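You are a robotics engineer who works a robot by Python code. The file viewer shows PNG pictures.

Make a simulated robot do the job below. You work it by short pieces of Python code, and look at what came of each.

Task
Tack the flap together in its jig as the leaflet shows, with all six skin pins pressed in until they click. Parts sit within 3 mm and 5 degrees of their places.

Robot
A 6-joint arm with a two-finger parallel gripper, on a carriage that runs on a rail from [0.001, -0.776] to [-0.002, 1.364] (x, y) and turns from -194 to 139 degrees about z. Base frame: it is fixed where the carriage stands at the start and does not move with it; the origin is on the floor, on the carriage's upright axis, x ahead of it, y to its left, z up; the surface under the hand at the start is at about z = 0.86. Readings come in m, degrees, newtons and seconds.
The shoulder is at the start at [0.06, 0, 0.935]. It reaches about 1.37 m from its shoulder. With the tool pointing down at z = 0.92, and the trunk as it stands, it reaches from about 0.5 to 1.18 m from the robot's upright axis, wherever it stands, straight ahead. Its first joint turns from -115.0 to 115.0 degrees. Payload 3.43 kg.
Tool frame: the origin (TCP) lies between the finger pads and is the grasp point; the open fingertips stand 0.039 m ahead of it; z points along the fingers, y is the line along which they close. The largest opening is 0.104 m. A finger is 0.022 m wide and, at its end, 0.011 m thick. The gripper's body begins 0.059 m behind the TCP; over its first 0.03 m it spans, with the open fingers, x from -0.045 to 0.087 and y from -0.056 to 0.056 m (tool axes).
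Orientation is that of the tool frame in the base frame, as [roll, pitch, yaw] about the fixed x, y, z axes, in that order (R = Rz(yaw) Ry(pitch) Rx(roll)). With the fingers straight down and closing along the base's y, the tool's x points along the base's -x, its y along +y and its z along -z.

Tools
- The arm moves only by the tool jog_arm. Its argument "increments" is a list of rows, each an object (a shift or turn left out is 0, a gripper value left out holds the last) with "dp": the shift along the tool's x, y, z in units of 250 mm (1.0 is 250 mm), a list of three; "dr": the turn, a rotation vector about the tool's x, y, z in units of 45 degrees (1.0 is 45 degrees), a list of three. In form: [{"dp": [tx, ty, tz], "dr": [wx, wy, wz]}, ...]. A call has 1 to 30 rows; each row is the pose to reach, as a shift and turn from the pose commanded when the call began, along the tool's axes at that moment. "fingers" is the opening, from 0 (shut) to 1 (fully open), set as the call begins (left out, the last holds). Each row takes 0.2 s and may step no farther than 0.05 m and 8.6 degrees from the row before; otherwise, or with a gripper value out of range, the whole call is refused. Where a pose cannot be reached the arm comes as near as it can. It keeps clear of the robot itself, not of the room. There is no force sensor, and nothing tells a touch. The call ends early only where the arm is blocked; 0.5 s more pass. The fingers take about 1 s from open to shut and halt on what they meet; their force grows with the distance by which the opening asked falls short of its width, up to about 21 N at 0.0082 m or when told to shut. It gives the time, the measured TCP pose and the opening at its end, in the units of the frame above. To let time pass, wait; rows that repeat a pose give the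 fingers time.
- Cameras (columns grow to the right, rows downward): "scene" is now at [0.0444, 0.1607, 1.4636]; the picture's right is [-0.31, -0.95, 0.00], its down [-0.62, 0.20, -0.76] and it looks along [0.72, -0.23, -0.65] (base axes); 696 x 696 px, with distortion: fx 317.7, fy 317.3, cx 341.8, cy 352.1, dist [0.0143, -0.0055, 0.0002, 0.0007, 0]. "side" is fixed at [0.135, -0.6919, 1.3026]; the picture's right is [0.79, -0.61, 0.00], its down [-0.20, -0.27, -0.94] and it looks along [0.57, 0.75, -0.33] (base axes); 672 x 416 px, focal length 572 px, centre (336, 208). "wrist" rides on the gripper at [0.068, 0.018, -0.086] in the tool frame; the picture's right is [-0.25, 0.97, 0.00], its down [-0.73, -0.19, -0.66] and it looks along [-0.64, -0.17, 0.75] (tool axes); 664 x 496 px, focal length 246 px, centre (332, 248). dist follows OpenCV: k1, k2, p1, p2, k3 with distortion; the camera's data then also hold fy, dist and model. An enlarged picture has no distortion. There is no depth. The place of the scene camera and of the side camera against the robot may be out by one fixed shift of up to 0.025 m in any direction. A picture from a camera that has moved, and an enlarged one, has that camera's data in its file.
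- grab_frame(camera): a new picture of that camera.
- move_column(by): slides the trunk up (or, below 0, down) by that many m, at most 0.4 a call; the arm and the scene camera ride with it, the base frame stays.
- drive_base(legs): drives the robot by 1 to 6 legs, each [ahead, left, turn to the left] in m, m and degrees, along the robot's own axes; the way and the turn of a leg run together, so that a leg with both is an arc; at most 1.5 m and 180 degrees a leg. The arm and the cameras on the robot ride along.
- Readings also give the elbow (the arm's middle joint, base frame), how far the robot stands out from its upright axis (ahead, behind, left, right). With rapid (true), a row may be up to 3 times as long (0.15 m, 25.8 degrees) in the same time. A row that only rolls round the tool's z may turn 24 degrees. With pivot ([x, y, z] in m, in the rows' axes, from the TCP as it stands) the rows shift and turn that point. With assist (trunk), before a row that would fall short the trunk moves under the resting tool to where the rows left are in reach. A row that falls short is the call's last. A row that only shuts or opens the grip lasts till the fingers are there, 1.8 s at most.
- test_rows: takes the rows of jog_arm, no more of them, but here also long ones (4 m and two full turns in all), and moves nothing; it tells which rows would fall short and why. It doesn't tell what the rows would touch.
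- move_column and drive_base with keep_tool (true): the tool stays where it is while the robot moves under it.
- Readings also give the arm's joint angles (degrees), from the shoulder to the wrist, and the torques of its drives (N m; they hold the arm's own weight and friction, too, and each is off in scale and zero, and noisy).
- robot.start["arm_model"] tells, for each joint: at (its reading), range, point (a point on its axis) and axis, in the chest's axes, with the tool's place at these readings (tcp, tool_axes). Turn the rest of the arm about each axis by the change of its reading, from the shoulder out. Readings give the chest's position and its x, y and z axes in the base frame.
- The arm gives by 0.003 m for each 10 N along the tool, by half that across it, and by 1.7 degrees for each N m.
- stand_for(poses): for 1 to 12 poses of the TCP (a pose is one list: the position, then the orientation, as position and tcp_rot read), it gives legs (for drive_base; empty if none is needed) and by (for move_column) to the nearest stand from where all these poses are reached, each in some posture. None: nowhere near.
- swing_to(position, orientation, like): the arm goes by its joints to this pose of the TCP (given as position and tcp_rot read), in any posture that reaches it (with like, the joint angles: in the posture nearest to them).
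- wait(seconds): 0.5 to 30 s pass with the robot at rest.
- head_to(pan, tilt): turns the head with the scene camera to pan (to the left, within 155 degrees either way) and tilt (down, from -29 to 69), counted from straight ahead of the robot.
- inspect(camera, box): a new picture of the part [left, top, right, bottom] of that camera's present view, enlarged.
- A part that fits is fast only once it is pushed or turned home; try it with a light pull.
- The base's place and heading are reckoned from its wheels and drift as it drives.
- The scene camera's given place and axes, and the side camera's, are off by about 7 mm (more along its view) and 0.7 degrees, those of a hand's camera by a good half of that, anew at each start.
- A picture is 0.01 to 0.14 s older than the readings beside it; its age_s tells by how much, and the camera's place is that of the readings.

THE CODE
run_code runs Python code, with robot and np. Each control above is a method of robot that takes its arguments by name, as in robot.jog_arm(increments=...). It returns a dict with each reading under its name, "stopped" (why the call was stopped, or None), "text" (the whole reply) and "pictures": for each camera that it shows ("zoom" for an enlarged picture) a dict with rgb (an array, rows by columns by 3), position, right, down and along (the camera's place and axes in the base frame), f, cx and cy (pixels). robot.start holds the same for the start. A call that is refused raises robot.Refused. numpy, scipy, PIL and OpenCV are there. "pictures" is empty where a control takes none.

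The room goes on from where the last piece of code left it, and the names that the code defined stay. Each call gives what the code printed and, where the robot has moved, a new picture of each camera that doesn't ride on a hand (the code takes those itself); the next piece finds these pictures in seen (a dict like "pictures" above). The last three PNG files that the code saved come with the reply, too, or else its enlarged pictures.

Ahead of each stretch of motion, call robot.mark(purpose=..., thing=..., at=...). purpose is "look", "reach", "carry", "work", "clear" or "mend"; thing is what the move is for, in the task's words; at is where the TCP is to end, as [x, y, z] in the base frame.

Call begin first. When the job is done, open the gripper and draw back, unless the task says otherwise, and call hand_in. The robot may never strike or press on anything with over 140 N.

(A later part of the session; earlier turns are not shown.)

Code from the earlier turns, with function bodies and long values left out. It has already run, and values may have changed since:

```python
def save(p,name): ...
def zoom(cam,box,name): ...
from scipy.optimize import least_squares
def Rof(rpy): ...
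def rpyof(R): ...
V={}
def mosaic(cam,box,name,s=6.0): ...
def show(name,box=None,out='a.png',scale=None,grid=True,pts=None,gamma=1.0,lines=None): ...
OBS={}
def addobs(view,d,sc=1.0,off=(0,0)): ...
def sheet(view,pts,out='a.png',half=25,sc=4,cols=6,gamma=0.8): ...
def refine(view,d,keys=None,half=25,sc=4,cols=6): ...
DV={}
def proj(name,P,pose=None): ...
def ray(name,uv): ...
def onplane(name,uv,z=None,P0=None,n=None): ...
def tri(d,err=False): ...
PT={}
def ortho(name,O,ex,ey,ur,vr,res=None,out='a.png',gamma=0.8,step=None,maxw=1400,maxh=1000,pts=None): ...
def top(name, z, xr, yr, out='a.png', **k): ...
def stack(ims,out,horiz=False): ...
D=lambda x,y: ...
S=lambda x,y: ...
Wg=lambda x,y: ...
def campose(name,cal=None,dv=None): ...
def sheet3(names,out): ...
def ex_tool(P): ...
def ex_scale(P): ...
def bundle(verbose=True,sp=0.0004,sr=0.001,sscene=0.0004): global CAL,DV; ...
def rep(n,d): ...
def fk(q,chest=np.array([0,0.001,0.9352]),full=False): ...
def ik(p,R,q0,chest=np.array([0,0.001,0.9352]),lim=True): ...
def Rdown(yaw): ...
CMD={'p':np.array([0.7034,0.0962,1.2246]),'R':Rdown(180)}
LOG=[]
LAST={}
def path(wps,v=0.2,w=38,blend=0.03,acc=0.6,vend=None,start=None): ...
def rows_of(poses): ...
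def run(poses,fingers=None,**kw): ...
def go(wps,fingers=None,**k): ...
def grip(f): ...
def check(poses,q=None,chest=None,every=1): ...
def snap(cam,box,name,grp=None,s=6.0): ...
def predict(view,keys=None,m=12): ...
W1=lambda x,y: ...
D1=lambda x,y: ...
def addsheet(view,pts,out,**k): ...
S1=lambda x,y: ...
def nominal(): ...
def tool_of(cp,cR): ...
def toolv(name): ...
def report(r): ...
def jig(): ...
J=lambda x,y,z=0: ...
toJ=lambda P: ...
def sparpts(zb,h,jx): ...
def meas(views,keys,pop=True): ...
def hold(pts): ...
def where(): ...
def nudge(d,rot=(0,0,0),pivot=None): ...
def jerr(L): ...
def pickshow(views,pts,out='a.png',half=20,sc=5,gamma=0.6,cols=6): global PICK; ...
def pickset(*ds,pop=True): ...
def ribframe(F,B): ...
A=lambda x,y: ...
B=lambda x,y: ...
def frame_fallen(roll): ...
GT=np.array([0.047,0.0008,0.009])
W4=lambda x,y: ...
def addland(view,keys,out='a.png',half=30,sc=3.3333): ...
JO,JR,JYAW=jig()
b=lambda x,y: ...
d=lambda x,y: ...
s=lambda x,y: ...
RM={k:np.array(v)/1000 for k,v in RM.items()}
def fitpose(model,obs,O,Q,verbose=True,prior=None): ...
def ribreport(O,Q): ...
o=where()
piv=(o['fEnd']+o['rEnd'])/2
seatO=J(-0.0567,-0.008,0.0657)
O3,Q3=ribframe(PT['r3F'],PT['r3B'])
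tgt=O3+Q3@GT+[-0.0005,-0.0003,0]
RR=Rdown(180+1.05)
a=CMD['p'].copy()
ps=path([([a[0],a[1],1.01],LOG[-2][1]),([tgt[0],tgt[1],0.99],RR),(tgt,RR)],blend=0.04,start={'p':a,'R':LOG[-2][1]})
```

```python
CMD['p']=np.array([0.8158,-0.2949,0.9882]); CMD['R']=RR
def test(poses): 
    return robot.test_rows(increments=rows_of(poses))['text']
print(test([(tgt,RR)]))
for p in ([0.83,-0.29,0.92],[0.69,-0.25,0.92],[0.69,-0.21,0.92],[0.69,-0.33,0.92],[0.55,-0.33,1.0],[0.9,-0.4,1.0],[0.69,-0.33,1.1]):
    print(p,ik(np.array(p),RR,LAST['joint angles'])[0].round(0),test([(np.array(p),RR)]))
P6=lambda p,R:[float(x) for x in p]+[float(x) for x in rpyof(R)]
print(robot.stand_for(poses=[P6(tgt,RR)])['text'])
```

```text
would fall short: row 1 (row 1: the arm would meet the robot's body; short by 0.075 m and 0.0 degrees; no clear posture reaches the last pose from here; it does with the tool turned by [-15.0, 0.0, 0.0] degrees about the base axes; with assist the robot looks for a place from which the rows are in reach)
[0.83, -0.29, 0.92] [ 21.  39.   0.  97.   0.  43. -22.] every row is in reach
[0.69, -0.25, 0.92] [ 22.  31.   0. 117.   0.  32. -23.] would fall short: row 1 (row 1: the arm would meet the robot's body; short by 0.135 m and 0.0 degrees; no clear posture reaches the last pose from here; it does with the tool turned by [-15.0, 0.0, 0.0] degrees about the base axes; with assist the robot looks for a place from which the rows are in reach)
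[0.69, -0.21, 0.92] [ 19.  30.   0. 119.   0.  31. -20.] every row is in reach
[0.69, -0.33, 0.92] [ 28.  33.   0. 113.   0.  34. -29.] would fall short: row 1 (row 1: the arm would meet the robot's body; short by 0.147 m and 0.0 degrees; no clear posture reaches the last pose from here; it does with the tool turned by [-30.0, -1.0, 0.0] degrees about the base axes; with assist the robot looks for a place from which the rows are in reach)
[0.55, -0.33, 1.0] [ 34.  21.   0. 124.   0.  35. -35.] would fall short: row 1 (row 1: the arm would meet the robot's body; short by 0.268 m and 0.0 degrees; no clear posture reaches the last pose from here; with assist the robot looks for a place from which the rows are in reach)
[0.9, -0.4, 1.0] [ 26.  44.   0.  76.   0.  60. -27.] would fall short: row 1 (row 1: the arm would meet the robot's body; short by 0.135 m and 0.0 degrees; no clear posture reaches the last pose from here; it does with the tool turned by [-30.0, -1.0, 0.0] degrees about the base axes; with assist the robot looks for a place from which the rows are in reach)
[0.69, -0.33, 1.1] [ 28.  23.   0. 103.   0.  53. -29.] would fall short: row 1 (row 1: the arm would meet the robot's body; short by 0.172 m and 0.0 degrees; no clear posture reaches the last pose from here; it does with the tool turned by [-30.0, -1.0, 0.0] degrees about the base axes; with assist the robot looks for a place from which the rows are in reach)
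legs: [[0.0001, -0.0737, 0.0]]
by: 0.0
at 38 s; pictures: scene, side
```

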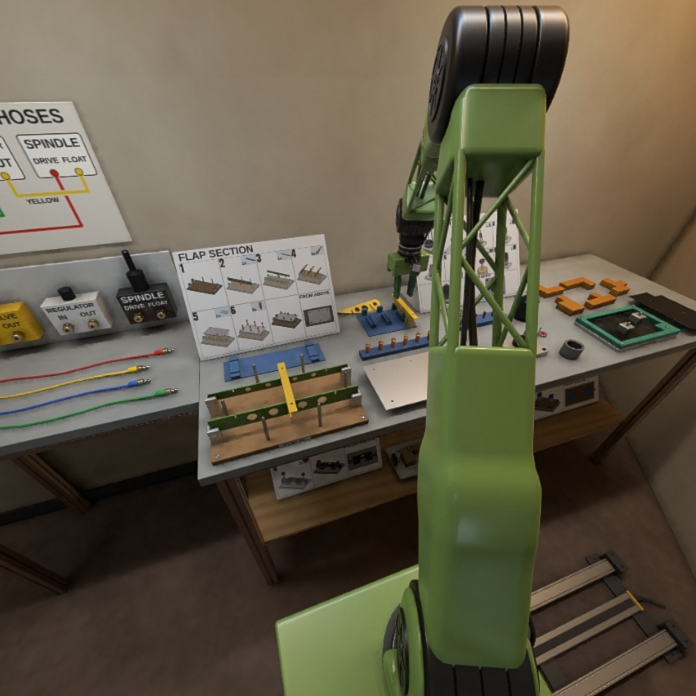

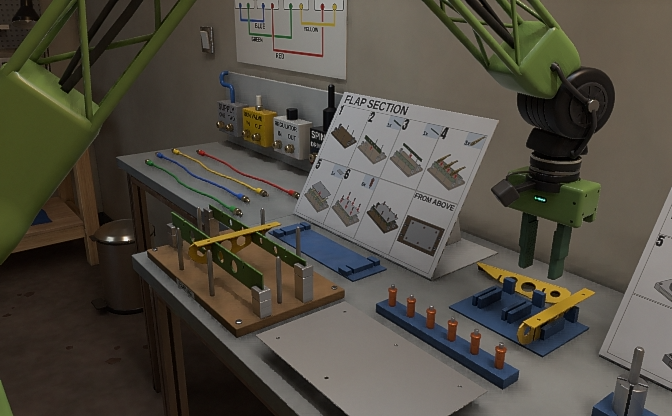

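```python
qn=np.array(LAST['joint angles'])
def testq(q1,n=12):
    ps=[fk(qn+(np.array(q1,float)-qn)*s) for s in np.linspace(0,1,n+1)[1:]]
    t=test(ps); return t[:110]
for j1 in (-20,-30,-45,-60,-80):
    print(j1,testq([j1,30,0,110,0,40,0]))
for j2,j4,j6 in ((0,140,30),(10,140,30),(50,130,0.1),(60,140,-30),(70,100,10),(90,140,-50)):
    for j1 in (0,15,25):
        print(j1,j2,j4,testq([j1,j2,0,j4,0,j6+0.,0]))
```

```text
-20 every row is in reach
-30 would fall short: row 10, 11, 12 (row 10: the arm would meet the robot's body; short by 0.005 m and 0.0 degree
-45 would fall short: row 8, 9, 10, 11, 12 (row 8: the arm would meet the robot's body; short by 0.024 m and 1.0 d
-60 would fall short: row 7, 8, 9, 10, 11, 12 (row 7: the arm would meet the robot's body; short by 0.068 m and 3.
-80 would fall short: row 6, 7, 8, 9, 10, 11, 12 (row 6: the arm would meet the robot's body; short by 0.112 m and
0 0 140 every row is in reach
15 0 140 every row is in reach
25 0 140 would fall short: row 1, 2, 3, 4, 5, 6, 7, 8, 9, 10, 11, 12 (row 1: the arm would meet the robot's body; short
0 10 140 every row is in reach
15 10 140 every row is in reach
25 10 140 would fall short: row 1, 2, 3, 4, 5, 6, 7, 8, 9, 10, 11, 12 (row 1: the arm would meet the robot's body; short
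0 50 130 every row is in reach
15 50 130 every row is in reach
25 50 130 would fall short: row 1, 2, 3, 4, 5, 6, 7, 8, 9, 10, 11, 12 (row 1: the arm would meet the robot's body; short
0 60 140 every row is in reach
15 60 140 every row is in reach
25 60 140 would fall short: row 1, 2, 3, 4, 5, 6, 7, 8, 9, 10, 11, 12 (row 1: the arm would meet the robot's body; short
0 70 100 every row is in reach
15 70 100 every row is in reach
25 70 100 would fall short: row 1, 2, 3, 4, 5, 6, 7, 8, 9, 10, 11, 12 (row 1: the arm would meet the robot's body; short
0 90 140 every row is in reach
15 90 140 every row is in reach
25 90 140 would fall short: row 1, 2, 3, 4, 5, 6, 7, 8, 9, 10, 11, 12 (row 1: the arm would meet the robot's body; short
at 38 s; pictures: scene, side
```

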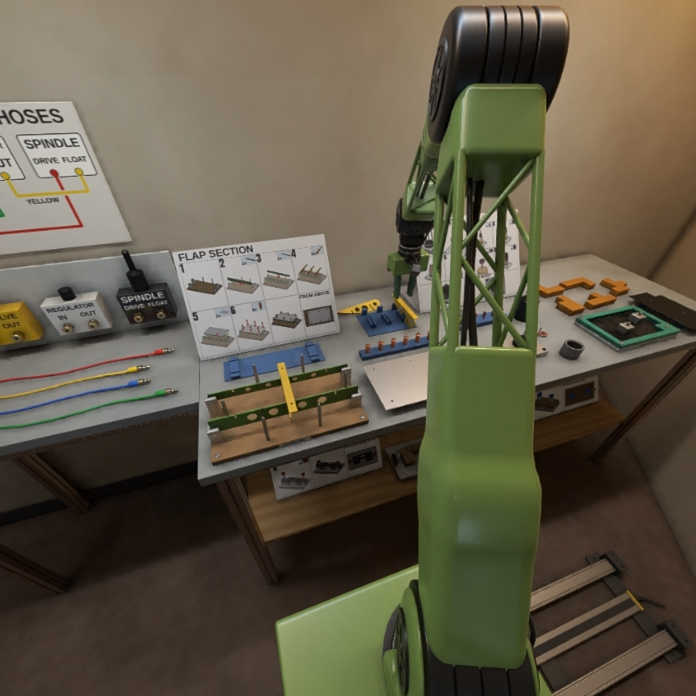

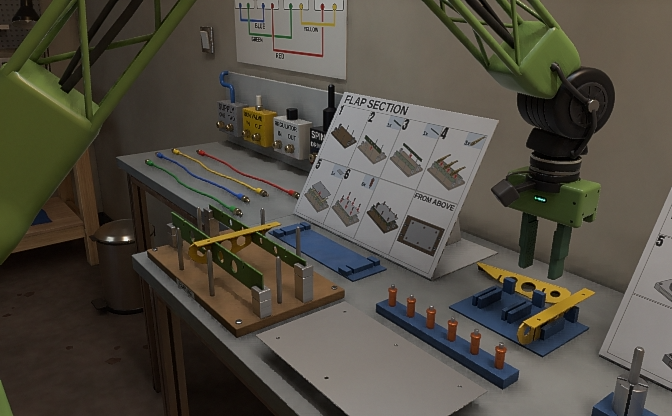

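```python
snap('scene',[195,290,440,485],'s8',grp='s0'); snap('side',[460,250,610,350],'d8')
snap('wrist',[380,150,560,300],'w8b')
def run(poses,fingers=None,**kw):
    if len(poses)<=30 and len(poses)>2:
        t=robot.test_rows(increments=rows_of(poses))['text']
        if not t.startswith('every row'): raise RuntimeError(t)
    while poses:
        part,poses=poses[:30],poses[30:]
        a=dict(increments=rows_of(part),**kw)
        if fingers is not None: a['fingers']=float(fingers); fingers=None
        r=robot.jog_arm(**a)
        CMD['p'],CMD['R']=part[-1][0].copy(),part[-1][1].copy()
        report(r)
        if r['stopped'] or 'out of reach' in r['text']: print(r['text']); raise RuntimeError('stopped')
    return r
robot.mark(purpose='reach',thing='second rib',at=tgt.tolist())
r=robot.drive_base(legs=[[0,0,-4]],keep_tool=True); print(r['text']); report(r)
snap('scene',[170,290,430,500],'s9',s=4); print(V['s9']['grp'],V['s9']['position'])
addland('s9',['scrFL','scrFR','scrBR','pFL','pFR','pBL','pBR','pL','pR','pin1','pin2','pin3','hBL','hFL','hBM','rackFL','r3F','r3B'])
```

```text
clock: 39.0
position: [0.8161, -0.2944, 0.9867]
tcp_rot: [-179.7, 0.0, -179.2]
gripper_width: 0.0351
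joint angles: [16.9, 35.1, 0.0, 96.4, -0.3, 48.5, -21.3]
joint torques: [-3.27, -56.41, -2.16, -11.78, -0.08, 0.09, -0.42]
elbow: [0.4655, -0.1619, 1.474]
trunk travel left (down, up): [-0.55, 0.44]
robot x, y, heading: [-0.0004, 0.0023, -3.7]
stands out: [0.904, 0.256, 1.6, 1.013]
chest position: [0.0, 0.0011, 0.9352]
chest axes: [[0.9975, -0.0701, 0.0], [0.0701, 0.9975, 0.0], [0.0, 0.0, 1.0]]
head pan, tilt: [-18.0, 40.6]
t 39.0 stop None act [ 0.8159 -0.2946  0.9879] err mm [ 0.1  0.3 -0.3] rot err [-0.28  0.12 -0.33] read-act [ 0.2  0.2 -1.2] w 0.0351 
   q [16.9, 35.1, 0.0, 96.4, -0.3, 48.5, -21.3] tq [-3.27, -56.41, -2.16, -11.78, -0.08, 0.09, -0.42] chest [0.0, 0.0011, 0.9352]
s9 [0.0556 0.1572 1.4635]
at 39 s; pictures: scene, side, a.png
```

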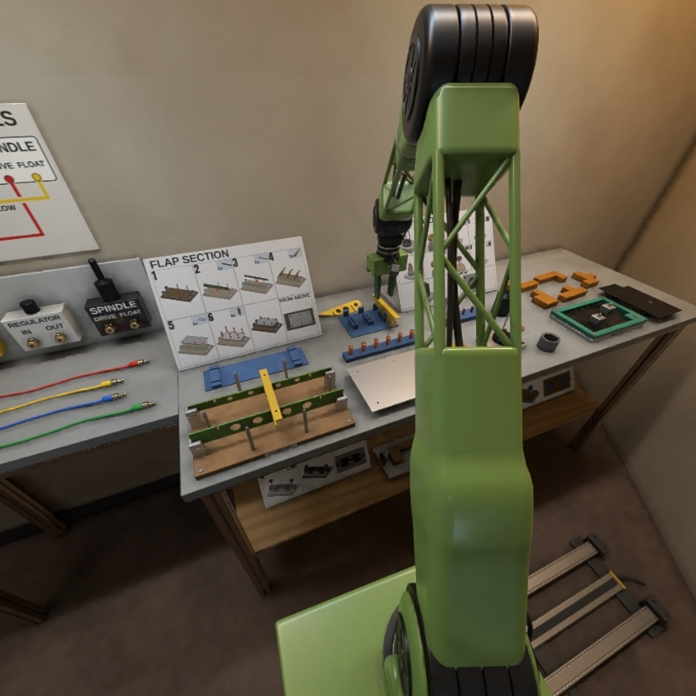

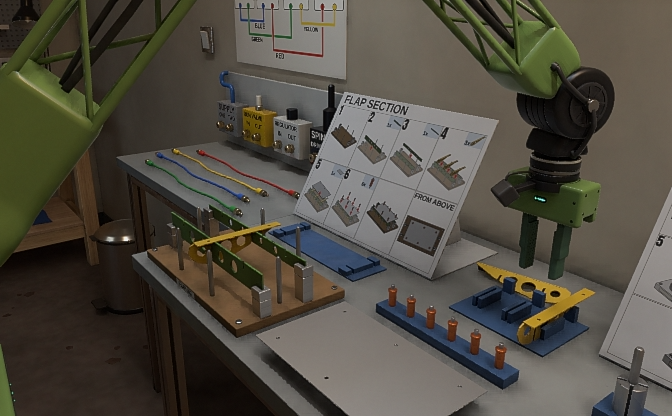

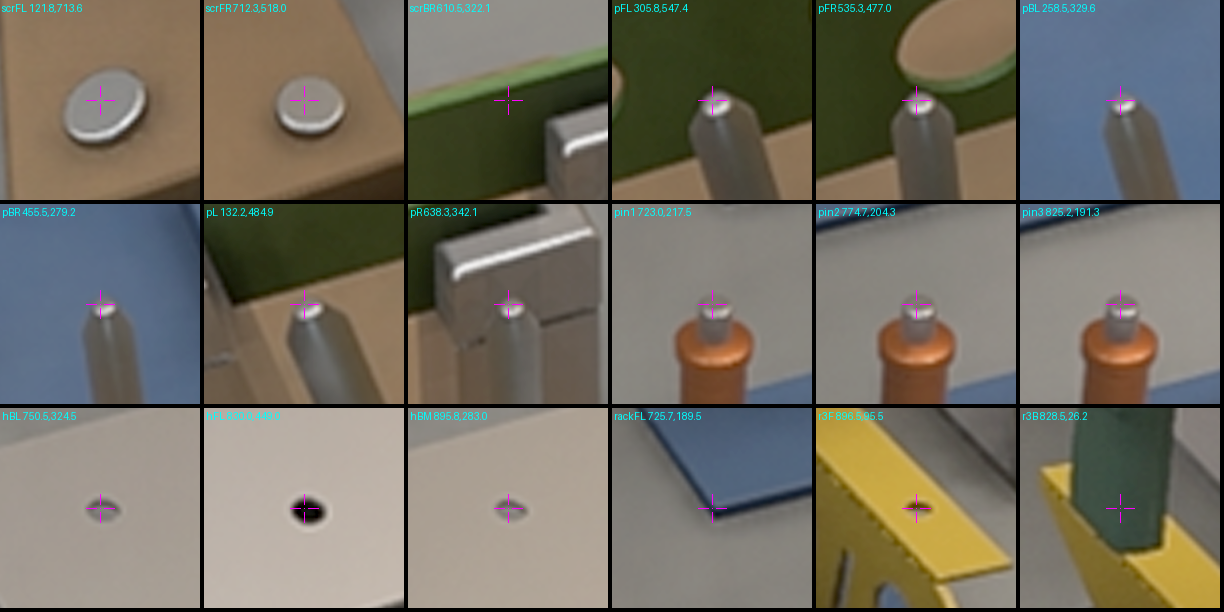

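```python
OBS.pop('s9')
CMD['R']=Rdown(180+1.05-0.3)
tgt=O3+Q3@GT+[0,-0.0003,0]
go([([tgt[0],tgt[1],0.97],RR),(tgt,RR)],blend=0.025,v=0.15)
snap('wrist',[200,0,480,330],'w9',s=5); show('w9',out='a.png',gamma=0.7)
```

```text
t 40.6 stop None act [ 0.8314 -0.3212  0.9172] err mm [-0.8 -0.9 -0.9] rot err [-0.33  0.15 -0.48] read-act [ 1.   0.2 -0.1] w 0.0351 
   q [18.2, 40.3, 0.0, 95.7, -0.3, 44.0, -22.6] tq [-2.91, -61.78, -2.65, -9.96, -0.33, -0.11, -0.24] chest [0.0, 0.0011, 0.9352]
at 41 s; pictures: scene, side, a.png
```

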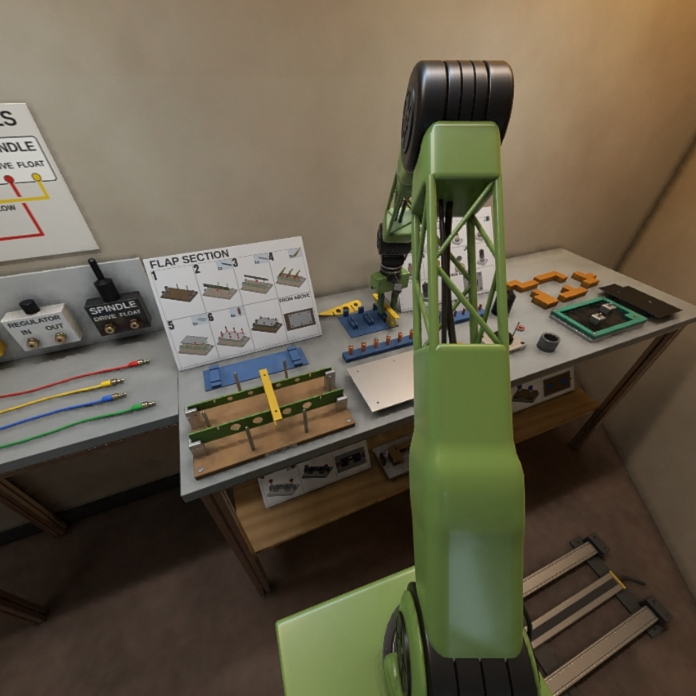

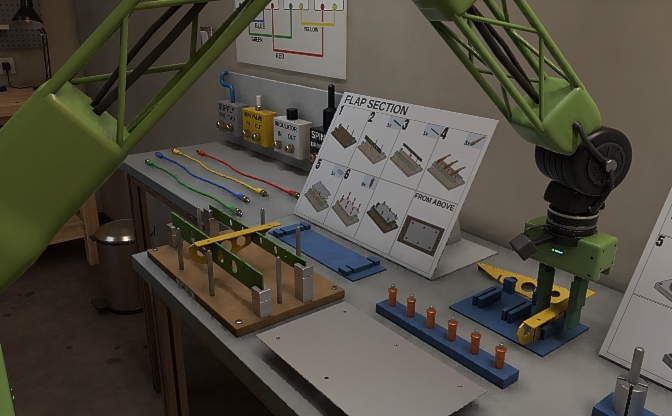

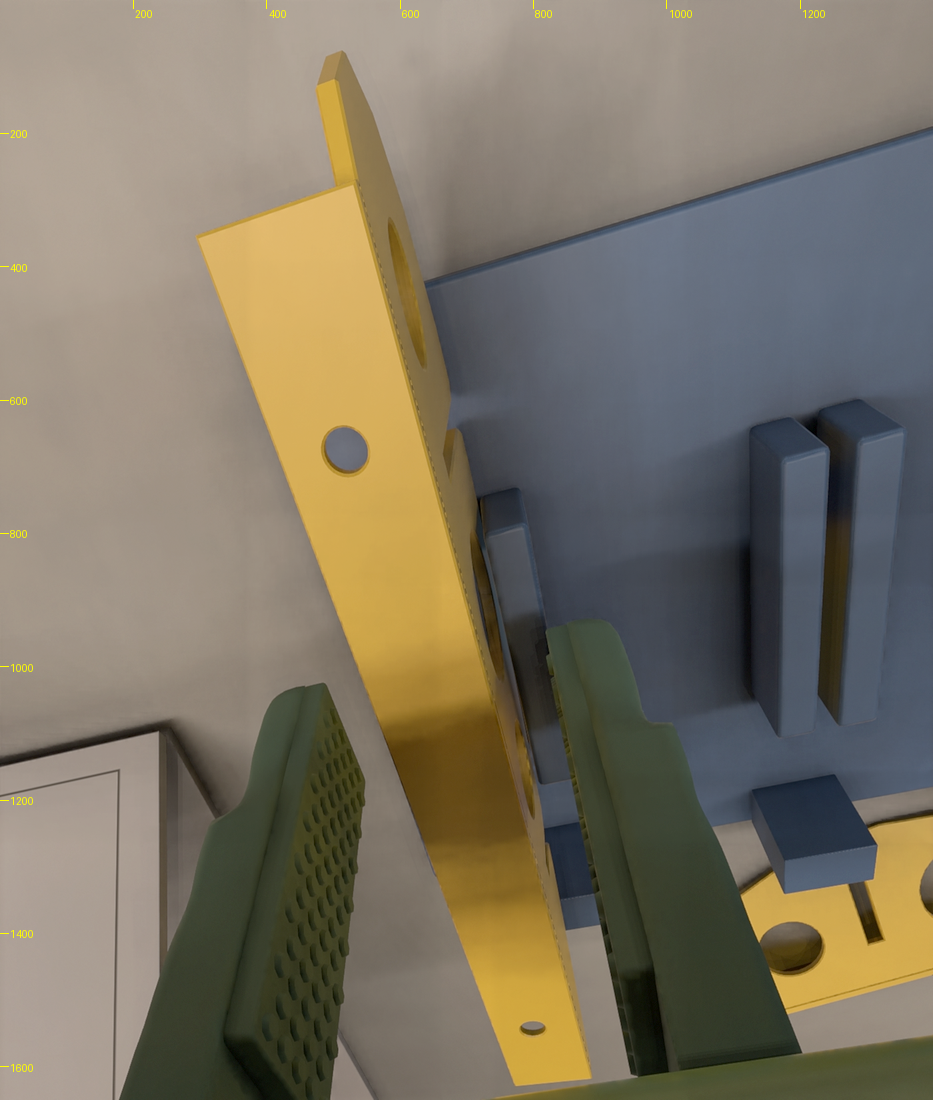

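```python
CMD['R']=Rdown(180+1.05-0.4); CMD['p']=CMD['p']+[-0.0003,-0.0005,-0.0004]
run([(CMD['p']+[0,0.0005,0],RR)]*2,fingers=0)
assert 0.015<LAST['gripper_width']<0.019
seat=J(-0.0565+0.0478,-0.1172,0.0664+0.0085); RJ=Rdown(180+JYAW-0.15)
tgt=seat+[0.001,0.0003,0.048]
robot.mark(purpose='carry',thing='second rib',at=seat.tolist())
a=CMD['p'].copy()
go([([a[0],a[1],0.965],CMD['R'],0.01),([a[0]-0.02,a[1]+0.02,1.03],RJ,0.04),([tgt[0]+0.0,tgt[1],1.03],RJ,0.02),(tgt,RJ)])
snap('wrist',[100,0,560,330],'w10',s=5); show('w10',out='b.png',gamma=0.7)
snap('side',[210,190,322,300],'d10'); show('d10',out='c.png',gamma=0.7)
addland('w10',['scrFR','pFR','pFL','pR','pBL','pBR','scrBR','scrBL','hBL','hFL','pin1','pin2','pin3'])
```

```text
t 41.1 stop None act [ 0.8325 -0.3198  0.9179] err mm [0.6 0.5 0.2] rot err [-0.21  0.03  0.06] read-act [-0.1  1.4  0.5] w 0.0171 
   q [18.1, 40.3, 0.0, 95.7, -0.2, 44.0, -23.1] tq [0.69, -59.19, -2.91, -12.16, -0.43, -0.3, -0.36] chest [-0.0001, 0.0012, 0.9352]
t 45.0 stop None act [0.5556 0.0113 1.0016] err mm [-1.5 -0.4 -0.5] rot err [-0.26  0.04  0.4 ] read-act [ 0.1 -0.1  1.1] w 0.0171 
   q [-6.0, 15.0, 0.0, 134.5, -0.4, 30.5, 1.7] tq [-3.12, -29.8, -2.74, -8.14, -0.22, -0.2, -0.35] chest [-0.0002, 0.0011, 0.9352]
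at 45 s; pictures: scene, side, b.png, c.png, a.png
```

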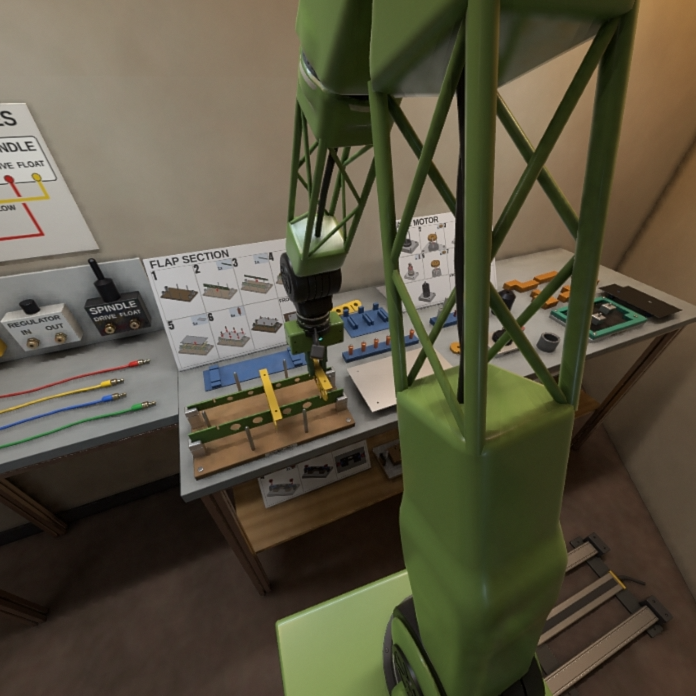

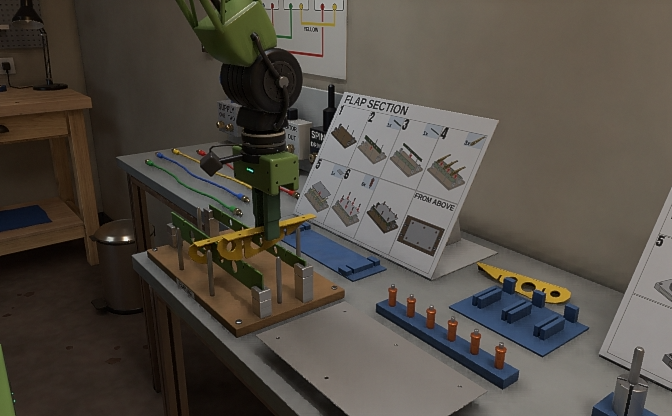

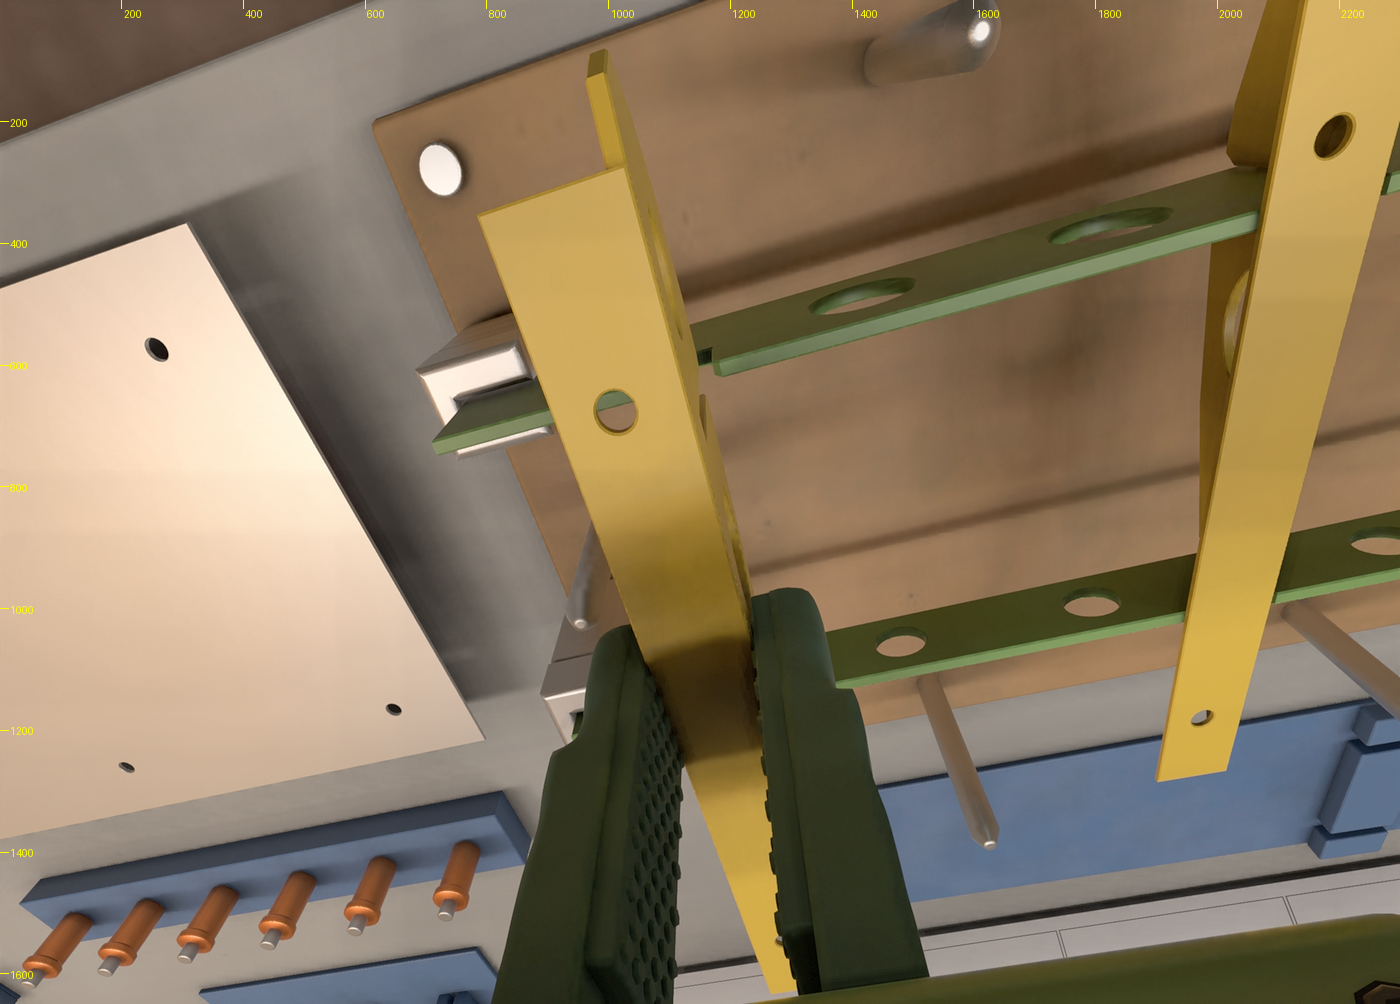

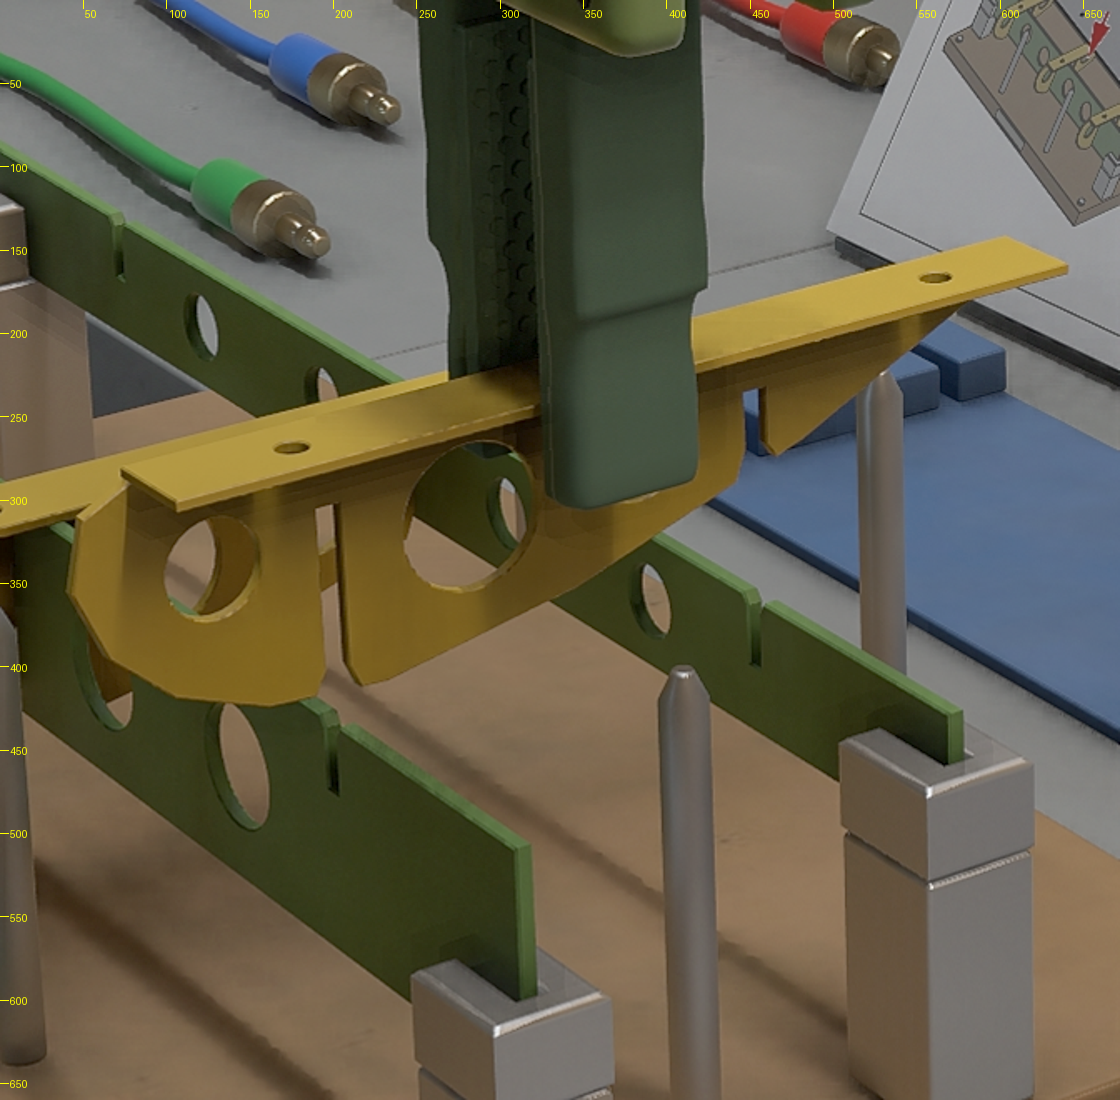

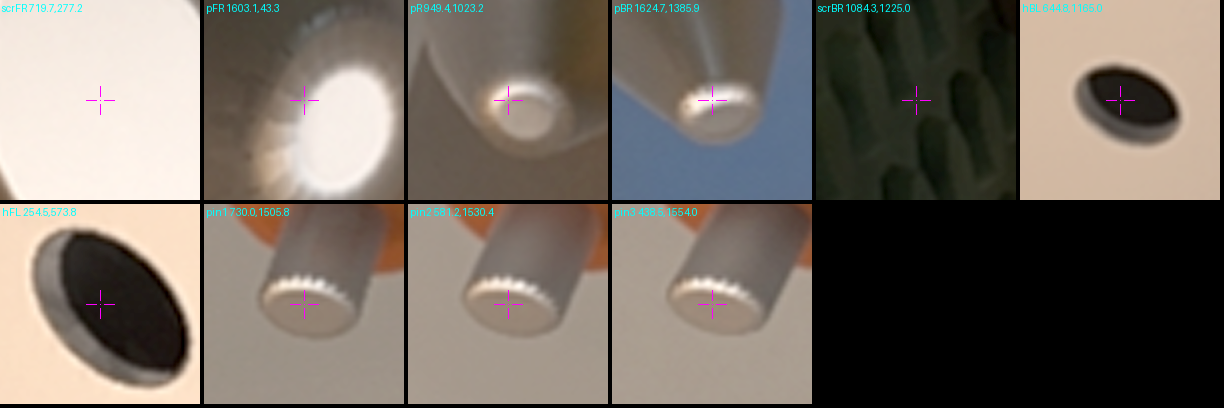

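```python
def resect(view,sp=0.002,sr=0.004,verbose=True):
    g=V[view]['grp']; vs=[n for n in OBS if V[n]['grp']==g]
    def f(x):
        r=[]
        for n in vs:
            ks=[k for k in OBS[n] if k in PT]
            if not ks: continue
            P=np.array([PT[k] for k in ks]); pose=campose(n,dv={g:x})
            d=np.linalg.norm(P-pose[0],axis=1)[:,None]
            r.append(((proj(n,P,pose)-np.array([OBS[n][k] for k in ks]))/np.hypot(0.7,0.00012*V[n]['f']/d)).ravel())
        return np.r_[np.concatenate(r),x[:3]/sp,x[3:]/sr]
    s_=least_squares(f,np.zeros(6),x_scale=0.001,loss='soft_l1',f_scale=2); DV[g]=s_.x
    if verbose: print(view,'dp',(s_.x[:3]*1000).round(2),'dr',np.degrees(s_.x[3:]).round(2),'rms',np.sqrt((s_.fun[:-6]**2).mean()).round(2),'max',np.abs(s_.fun[:-6]).max().round(1))
refine('w10',dict(pFR=(346,129),pR=(525,114),pBR=(720,114),scrBR=None,hBL=(1128,105),hFL=(111,308),pin1=(308,310),pin2=(513,309),pin3=(717,308)))
OBS['w10']['scrFR']=np.array([440.5,169.5])/0.6087; V['w10']['sig']=1.2
resect('w10')
w=lambda x,y:(x/0.6087,y/0.6087); d=lambda x,y:(x/1.6667,y/1.6667)
RO={'F':{'w10':w(615.7,412),'d10':d(291,447)},'cNf':{'w10':w(480.5,216.5),'d10':d(179,503)},'cNw':{'w10':w(623.5,168),'d10':d(123,470)},'n1':{'w10':w(595.5,75.5),'d10':d(80,517)},'cTf':{'w10':w(772,994),'d10':d(1067,265)},'B':{'d10':d(935,277)},'cTw':{'d10':d(1005,236)}}
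O,Q=fitpose(RM,RO,J(-0.0565,-0.118,0.113),JR); ribreport(O,Q)
for n,uv in (('midF',w(1334.5,135)),('midB',w(1202,717))): print(n,toJ(onplane('w10',uv,z=JO[2]+0.0664))*1000)
```

```text
w10 dp [-0.74 -0.63 -0.54] dr [-0.   -0.08  0.1 ] rms 0.37 max 0.8
fit rms mm 0.20 max 0.34
rib origin J [ -57.35 -119.23  114.15] rpy vs jig [-0.34 -0.13  0.6 ]
   fMouth [ -48.  -111.3   71.1]  fEnd [ -48.1 -111.1  100.6]  rMouth [  28.3 -110.4   88.3]  rEnd [  28.3 -110.3  100.8]
midF [-56.5204  -8.8733  66.4   ]
midB [59.0102 -9.1627 66.4   ]
at 45 s; pictures: none, as the robot has not moved
```

```python
a=nudge([0.001,0.0008,-0.003],(0,0,-0.5)); b_=(a[0]+[0,0,-0.029],a[1])
go([a+(0.002,),b_],v=0.035,acc=0.3); where()
snap('wrist',[220,0,440,200],'w11',s=5); show('w11',[300,400,800,900],out='a.png',gamma=0.7)
snap('side',[210,190,322,300],'d11'); show('d11',out='b.png',gamma=0.7)
```

```text
t 46.7 stop None act [0.5562 0.011  0.9697] err mm [-1.9 -1.4 -0.4] rot err [-0.23  0.04  0.5 ] read-act [1.2 0.8 0.2] w 0.0171 
   q [-6.0, 17.8, 0.0, 136.3, -0.5, 25.9, 2.3] tq [-3.13, -30.71, -2.13, -6.35, -0.04, -0.05, -0.24] chest [-0.0001, 0.0011, 0.9352]
   fMouth [ -47.4 -111.2   39.2]  fEnd [ -47.5 -111.1   68.7]  rMouth [  28.9 -110.9   56.4]  rEnd [  28.9 -110.8   68.9]
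at 47 s; pictures: scene, side, a.png, b.png
```

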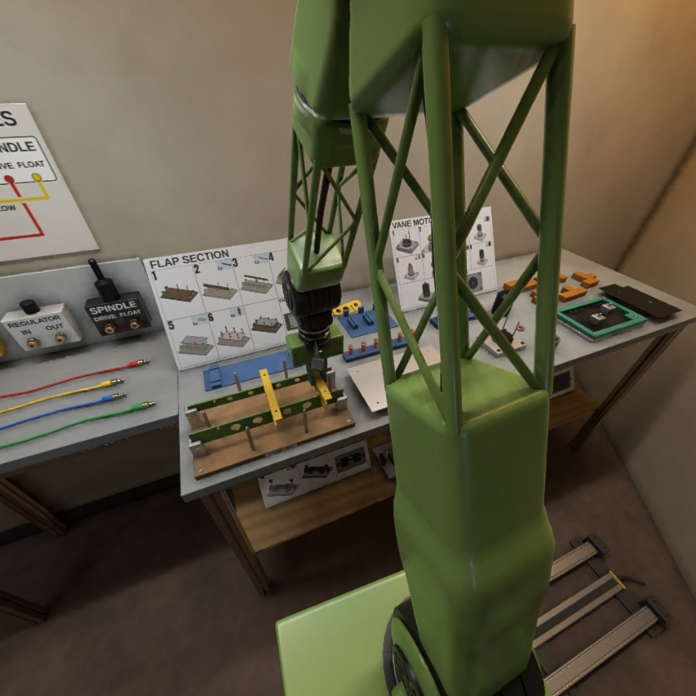

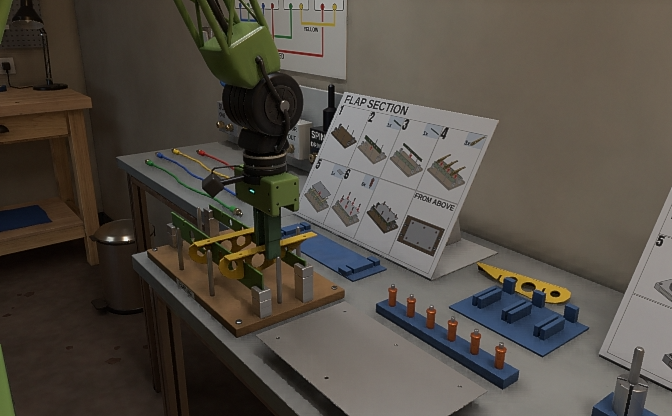

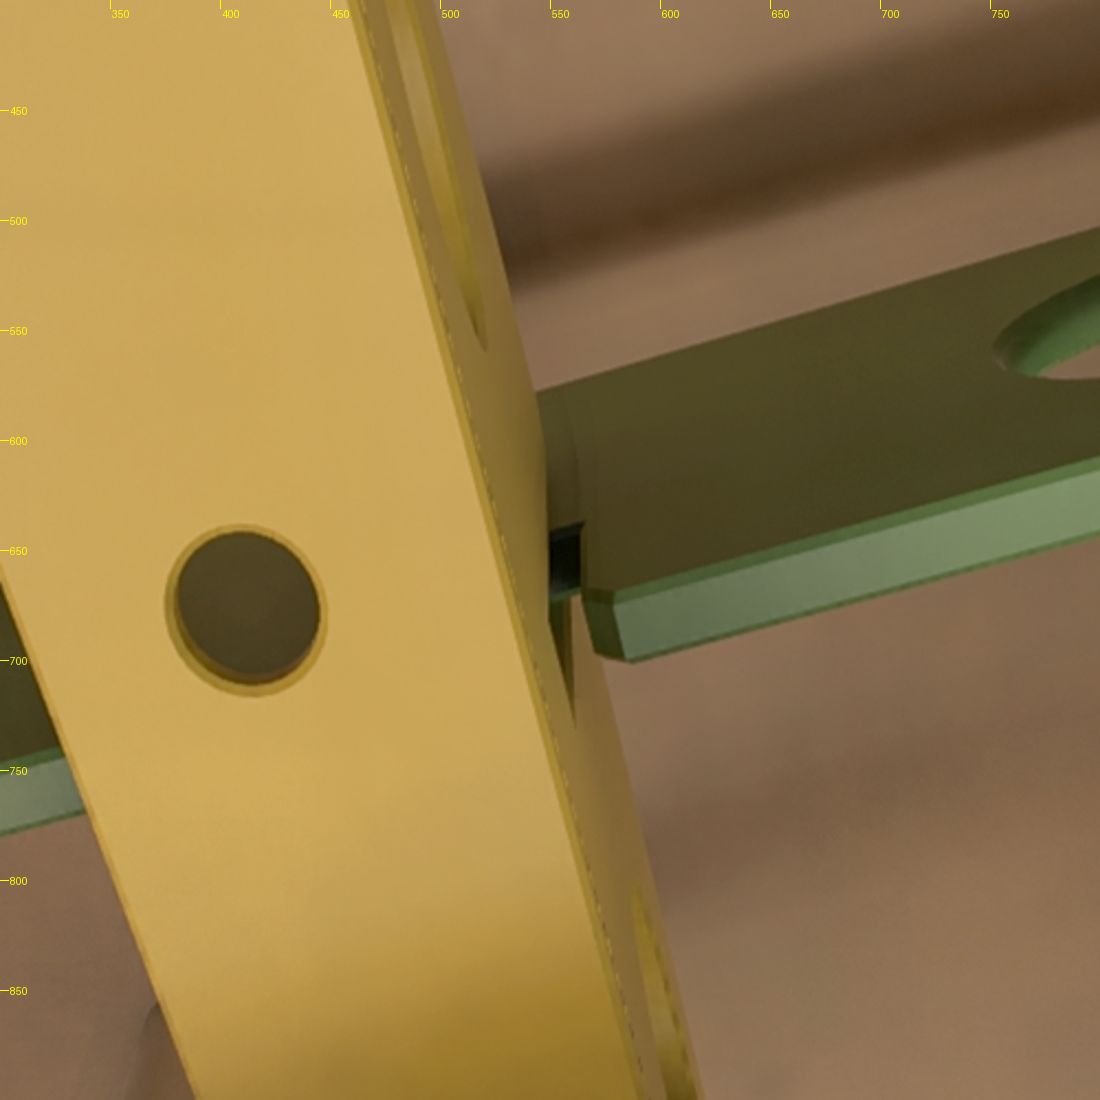

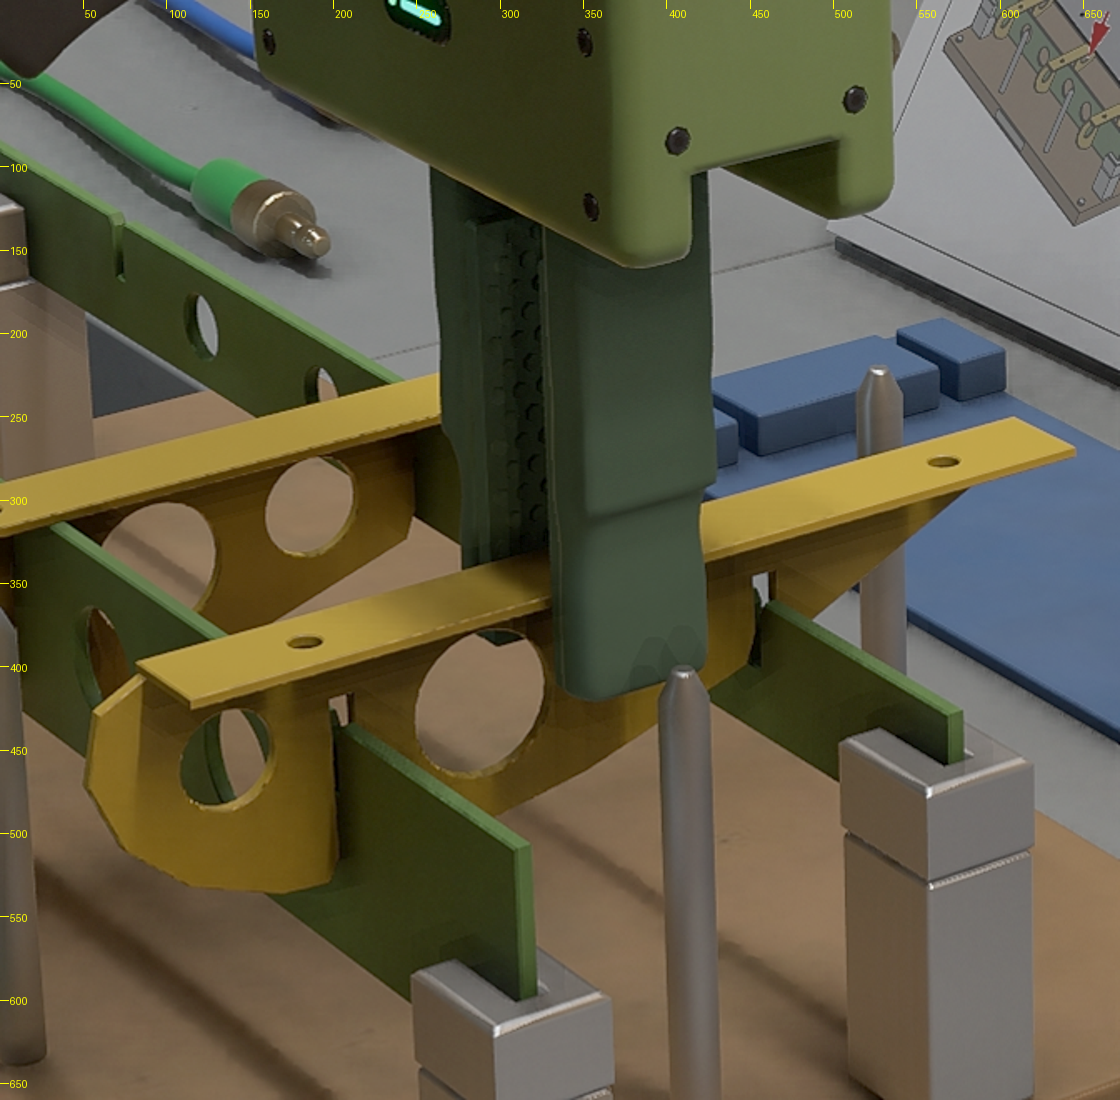

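```python
o=where(); piv=(o['fEnd']+o['rEnd'])/2
robot.mark(purpose='work',thing='second rib',at=(CMD['p']+[0,0,-0.016]).tolist())
a=nudge([0,0.0005,-0.003]); go([a+(0.002,),nudge([0,0.0005,-0.0192],(-0.3,0,0),piv)],v=0.025,acc=0.3); where()
snap('side',[180,200,322,300],'d11'); snap('scene',[250,330,366,446],'s11')
seatO=J(-0.0565,-0.1182,0.0664)
pickshow(['s11','d11'],{k:seatO+JR@RM[k] for k in ('F','cNf','cNw','B','cTf')}); show('d11',out='b.png',gamma=0.7)
```

```text
fMouth [ -47.4 -111.2   39.2]  fEnd [ -47.5 -111.1   68.7]  rMouth [  28.9 -110.9   56.4]  rEnd [  28.9 -110.8   68.9]
t 48.1 stop None act [0.5559 0.0125 0.9549] err mm [-2.2 -0.6  3.9] rot err [-0.01 -0.05  0.46] read-act [ 0.8 -0.9 -2. ] w 0.0171 
   q [-6.0, 19.3, 0.0, 137.2, -0.4, 23.5, 2.2] tq [-3.38, -30.52, -2.11, -4.31, -0.03, -0.33, -0.32] chest [-0.0002, 0.0011, 0.9354]
   fMouth [ -47.6 -109.8   24.3]  fEnd [ -47.7 -109.6   53.8]  rMouth [  28.8 -109.5   41.6]  rEnd [  28.7 -109.4   54.1]
at 48 s; pictures: scene, side, a.png, b.png
```

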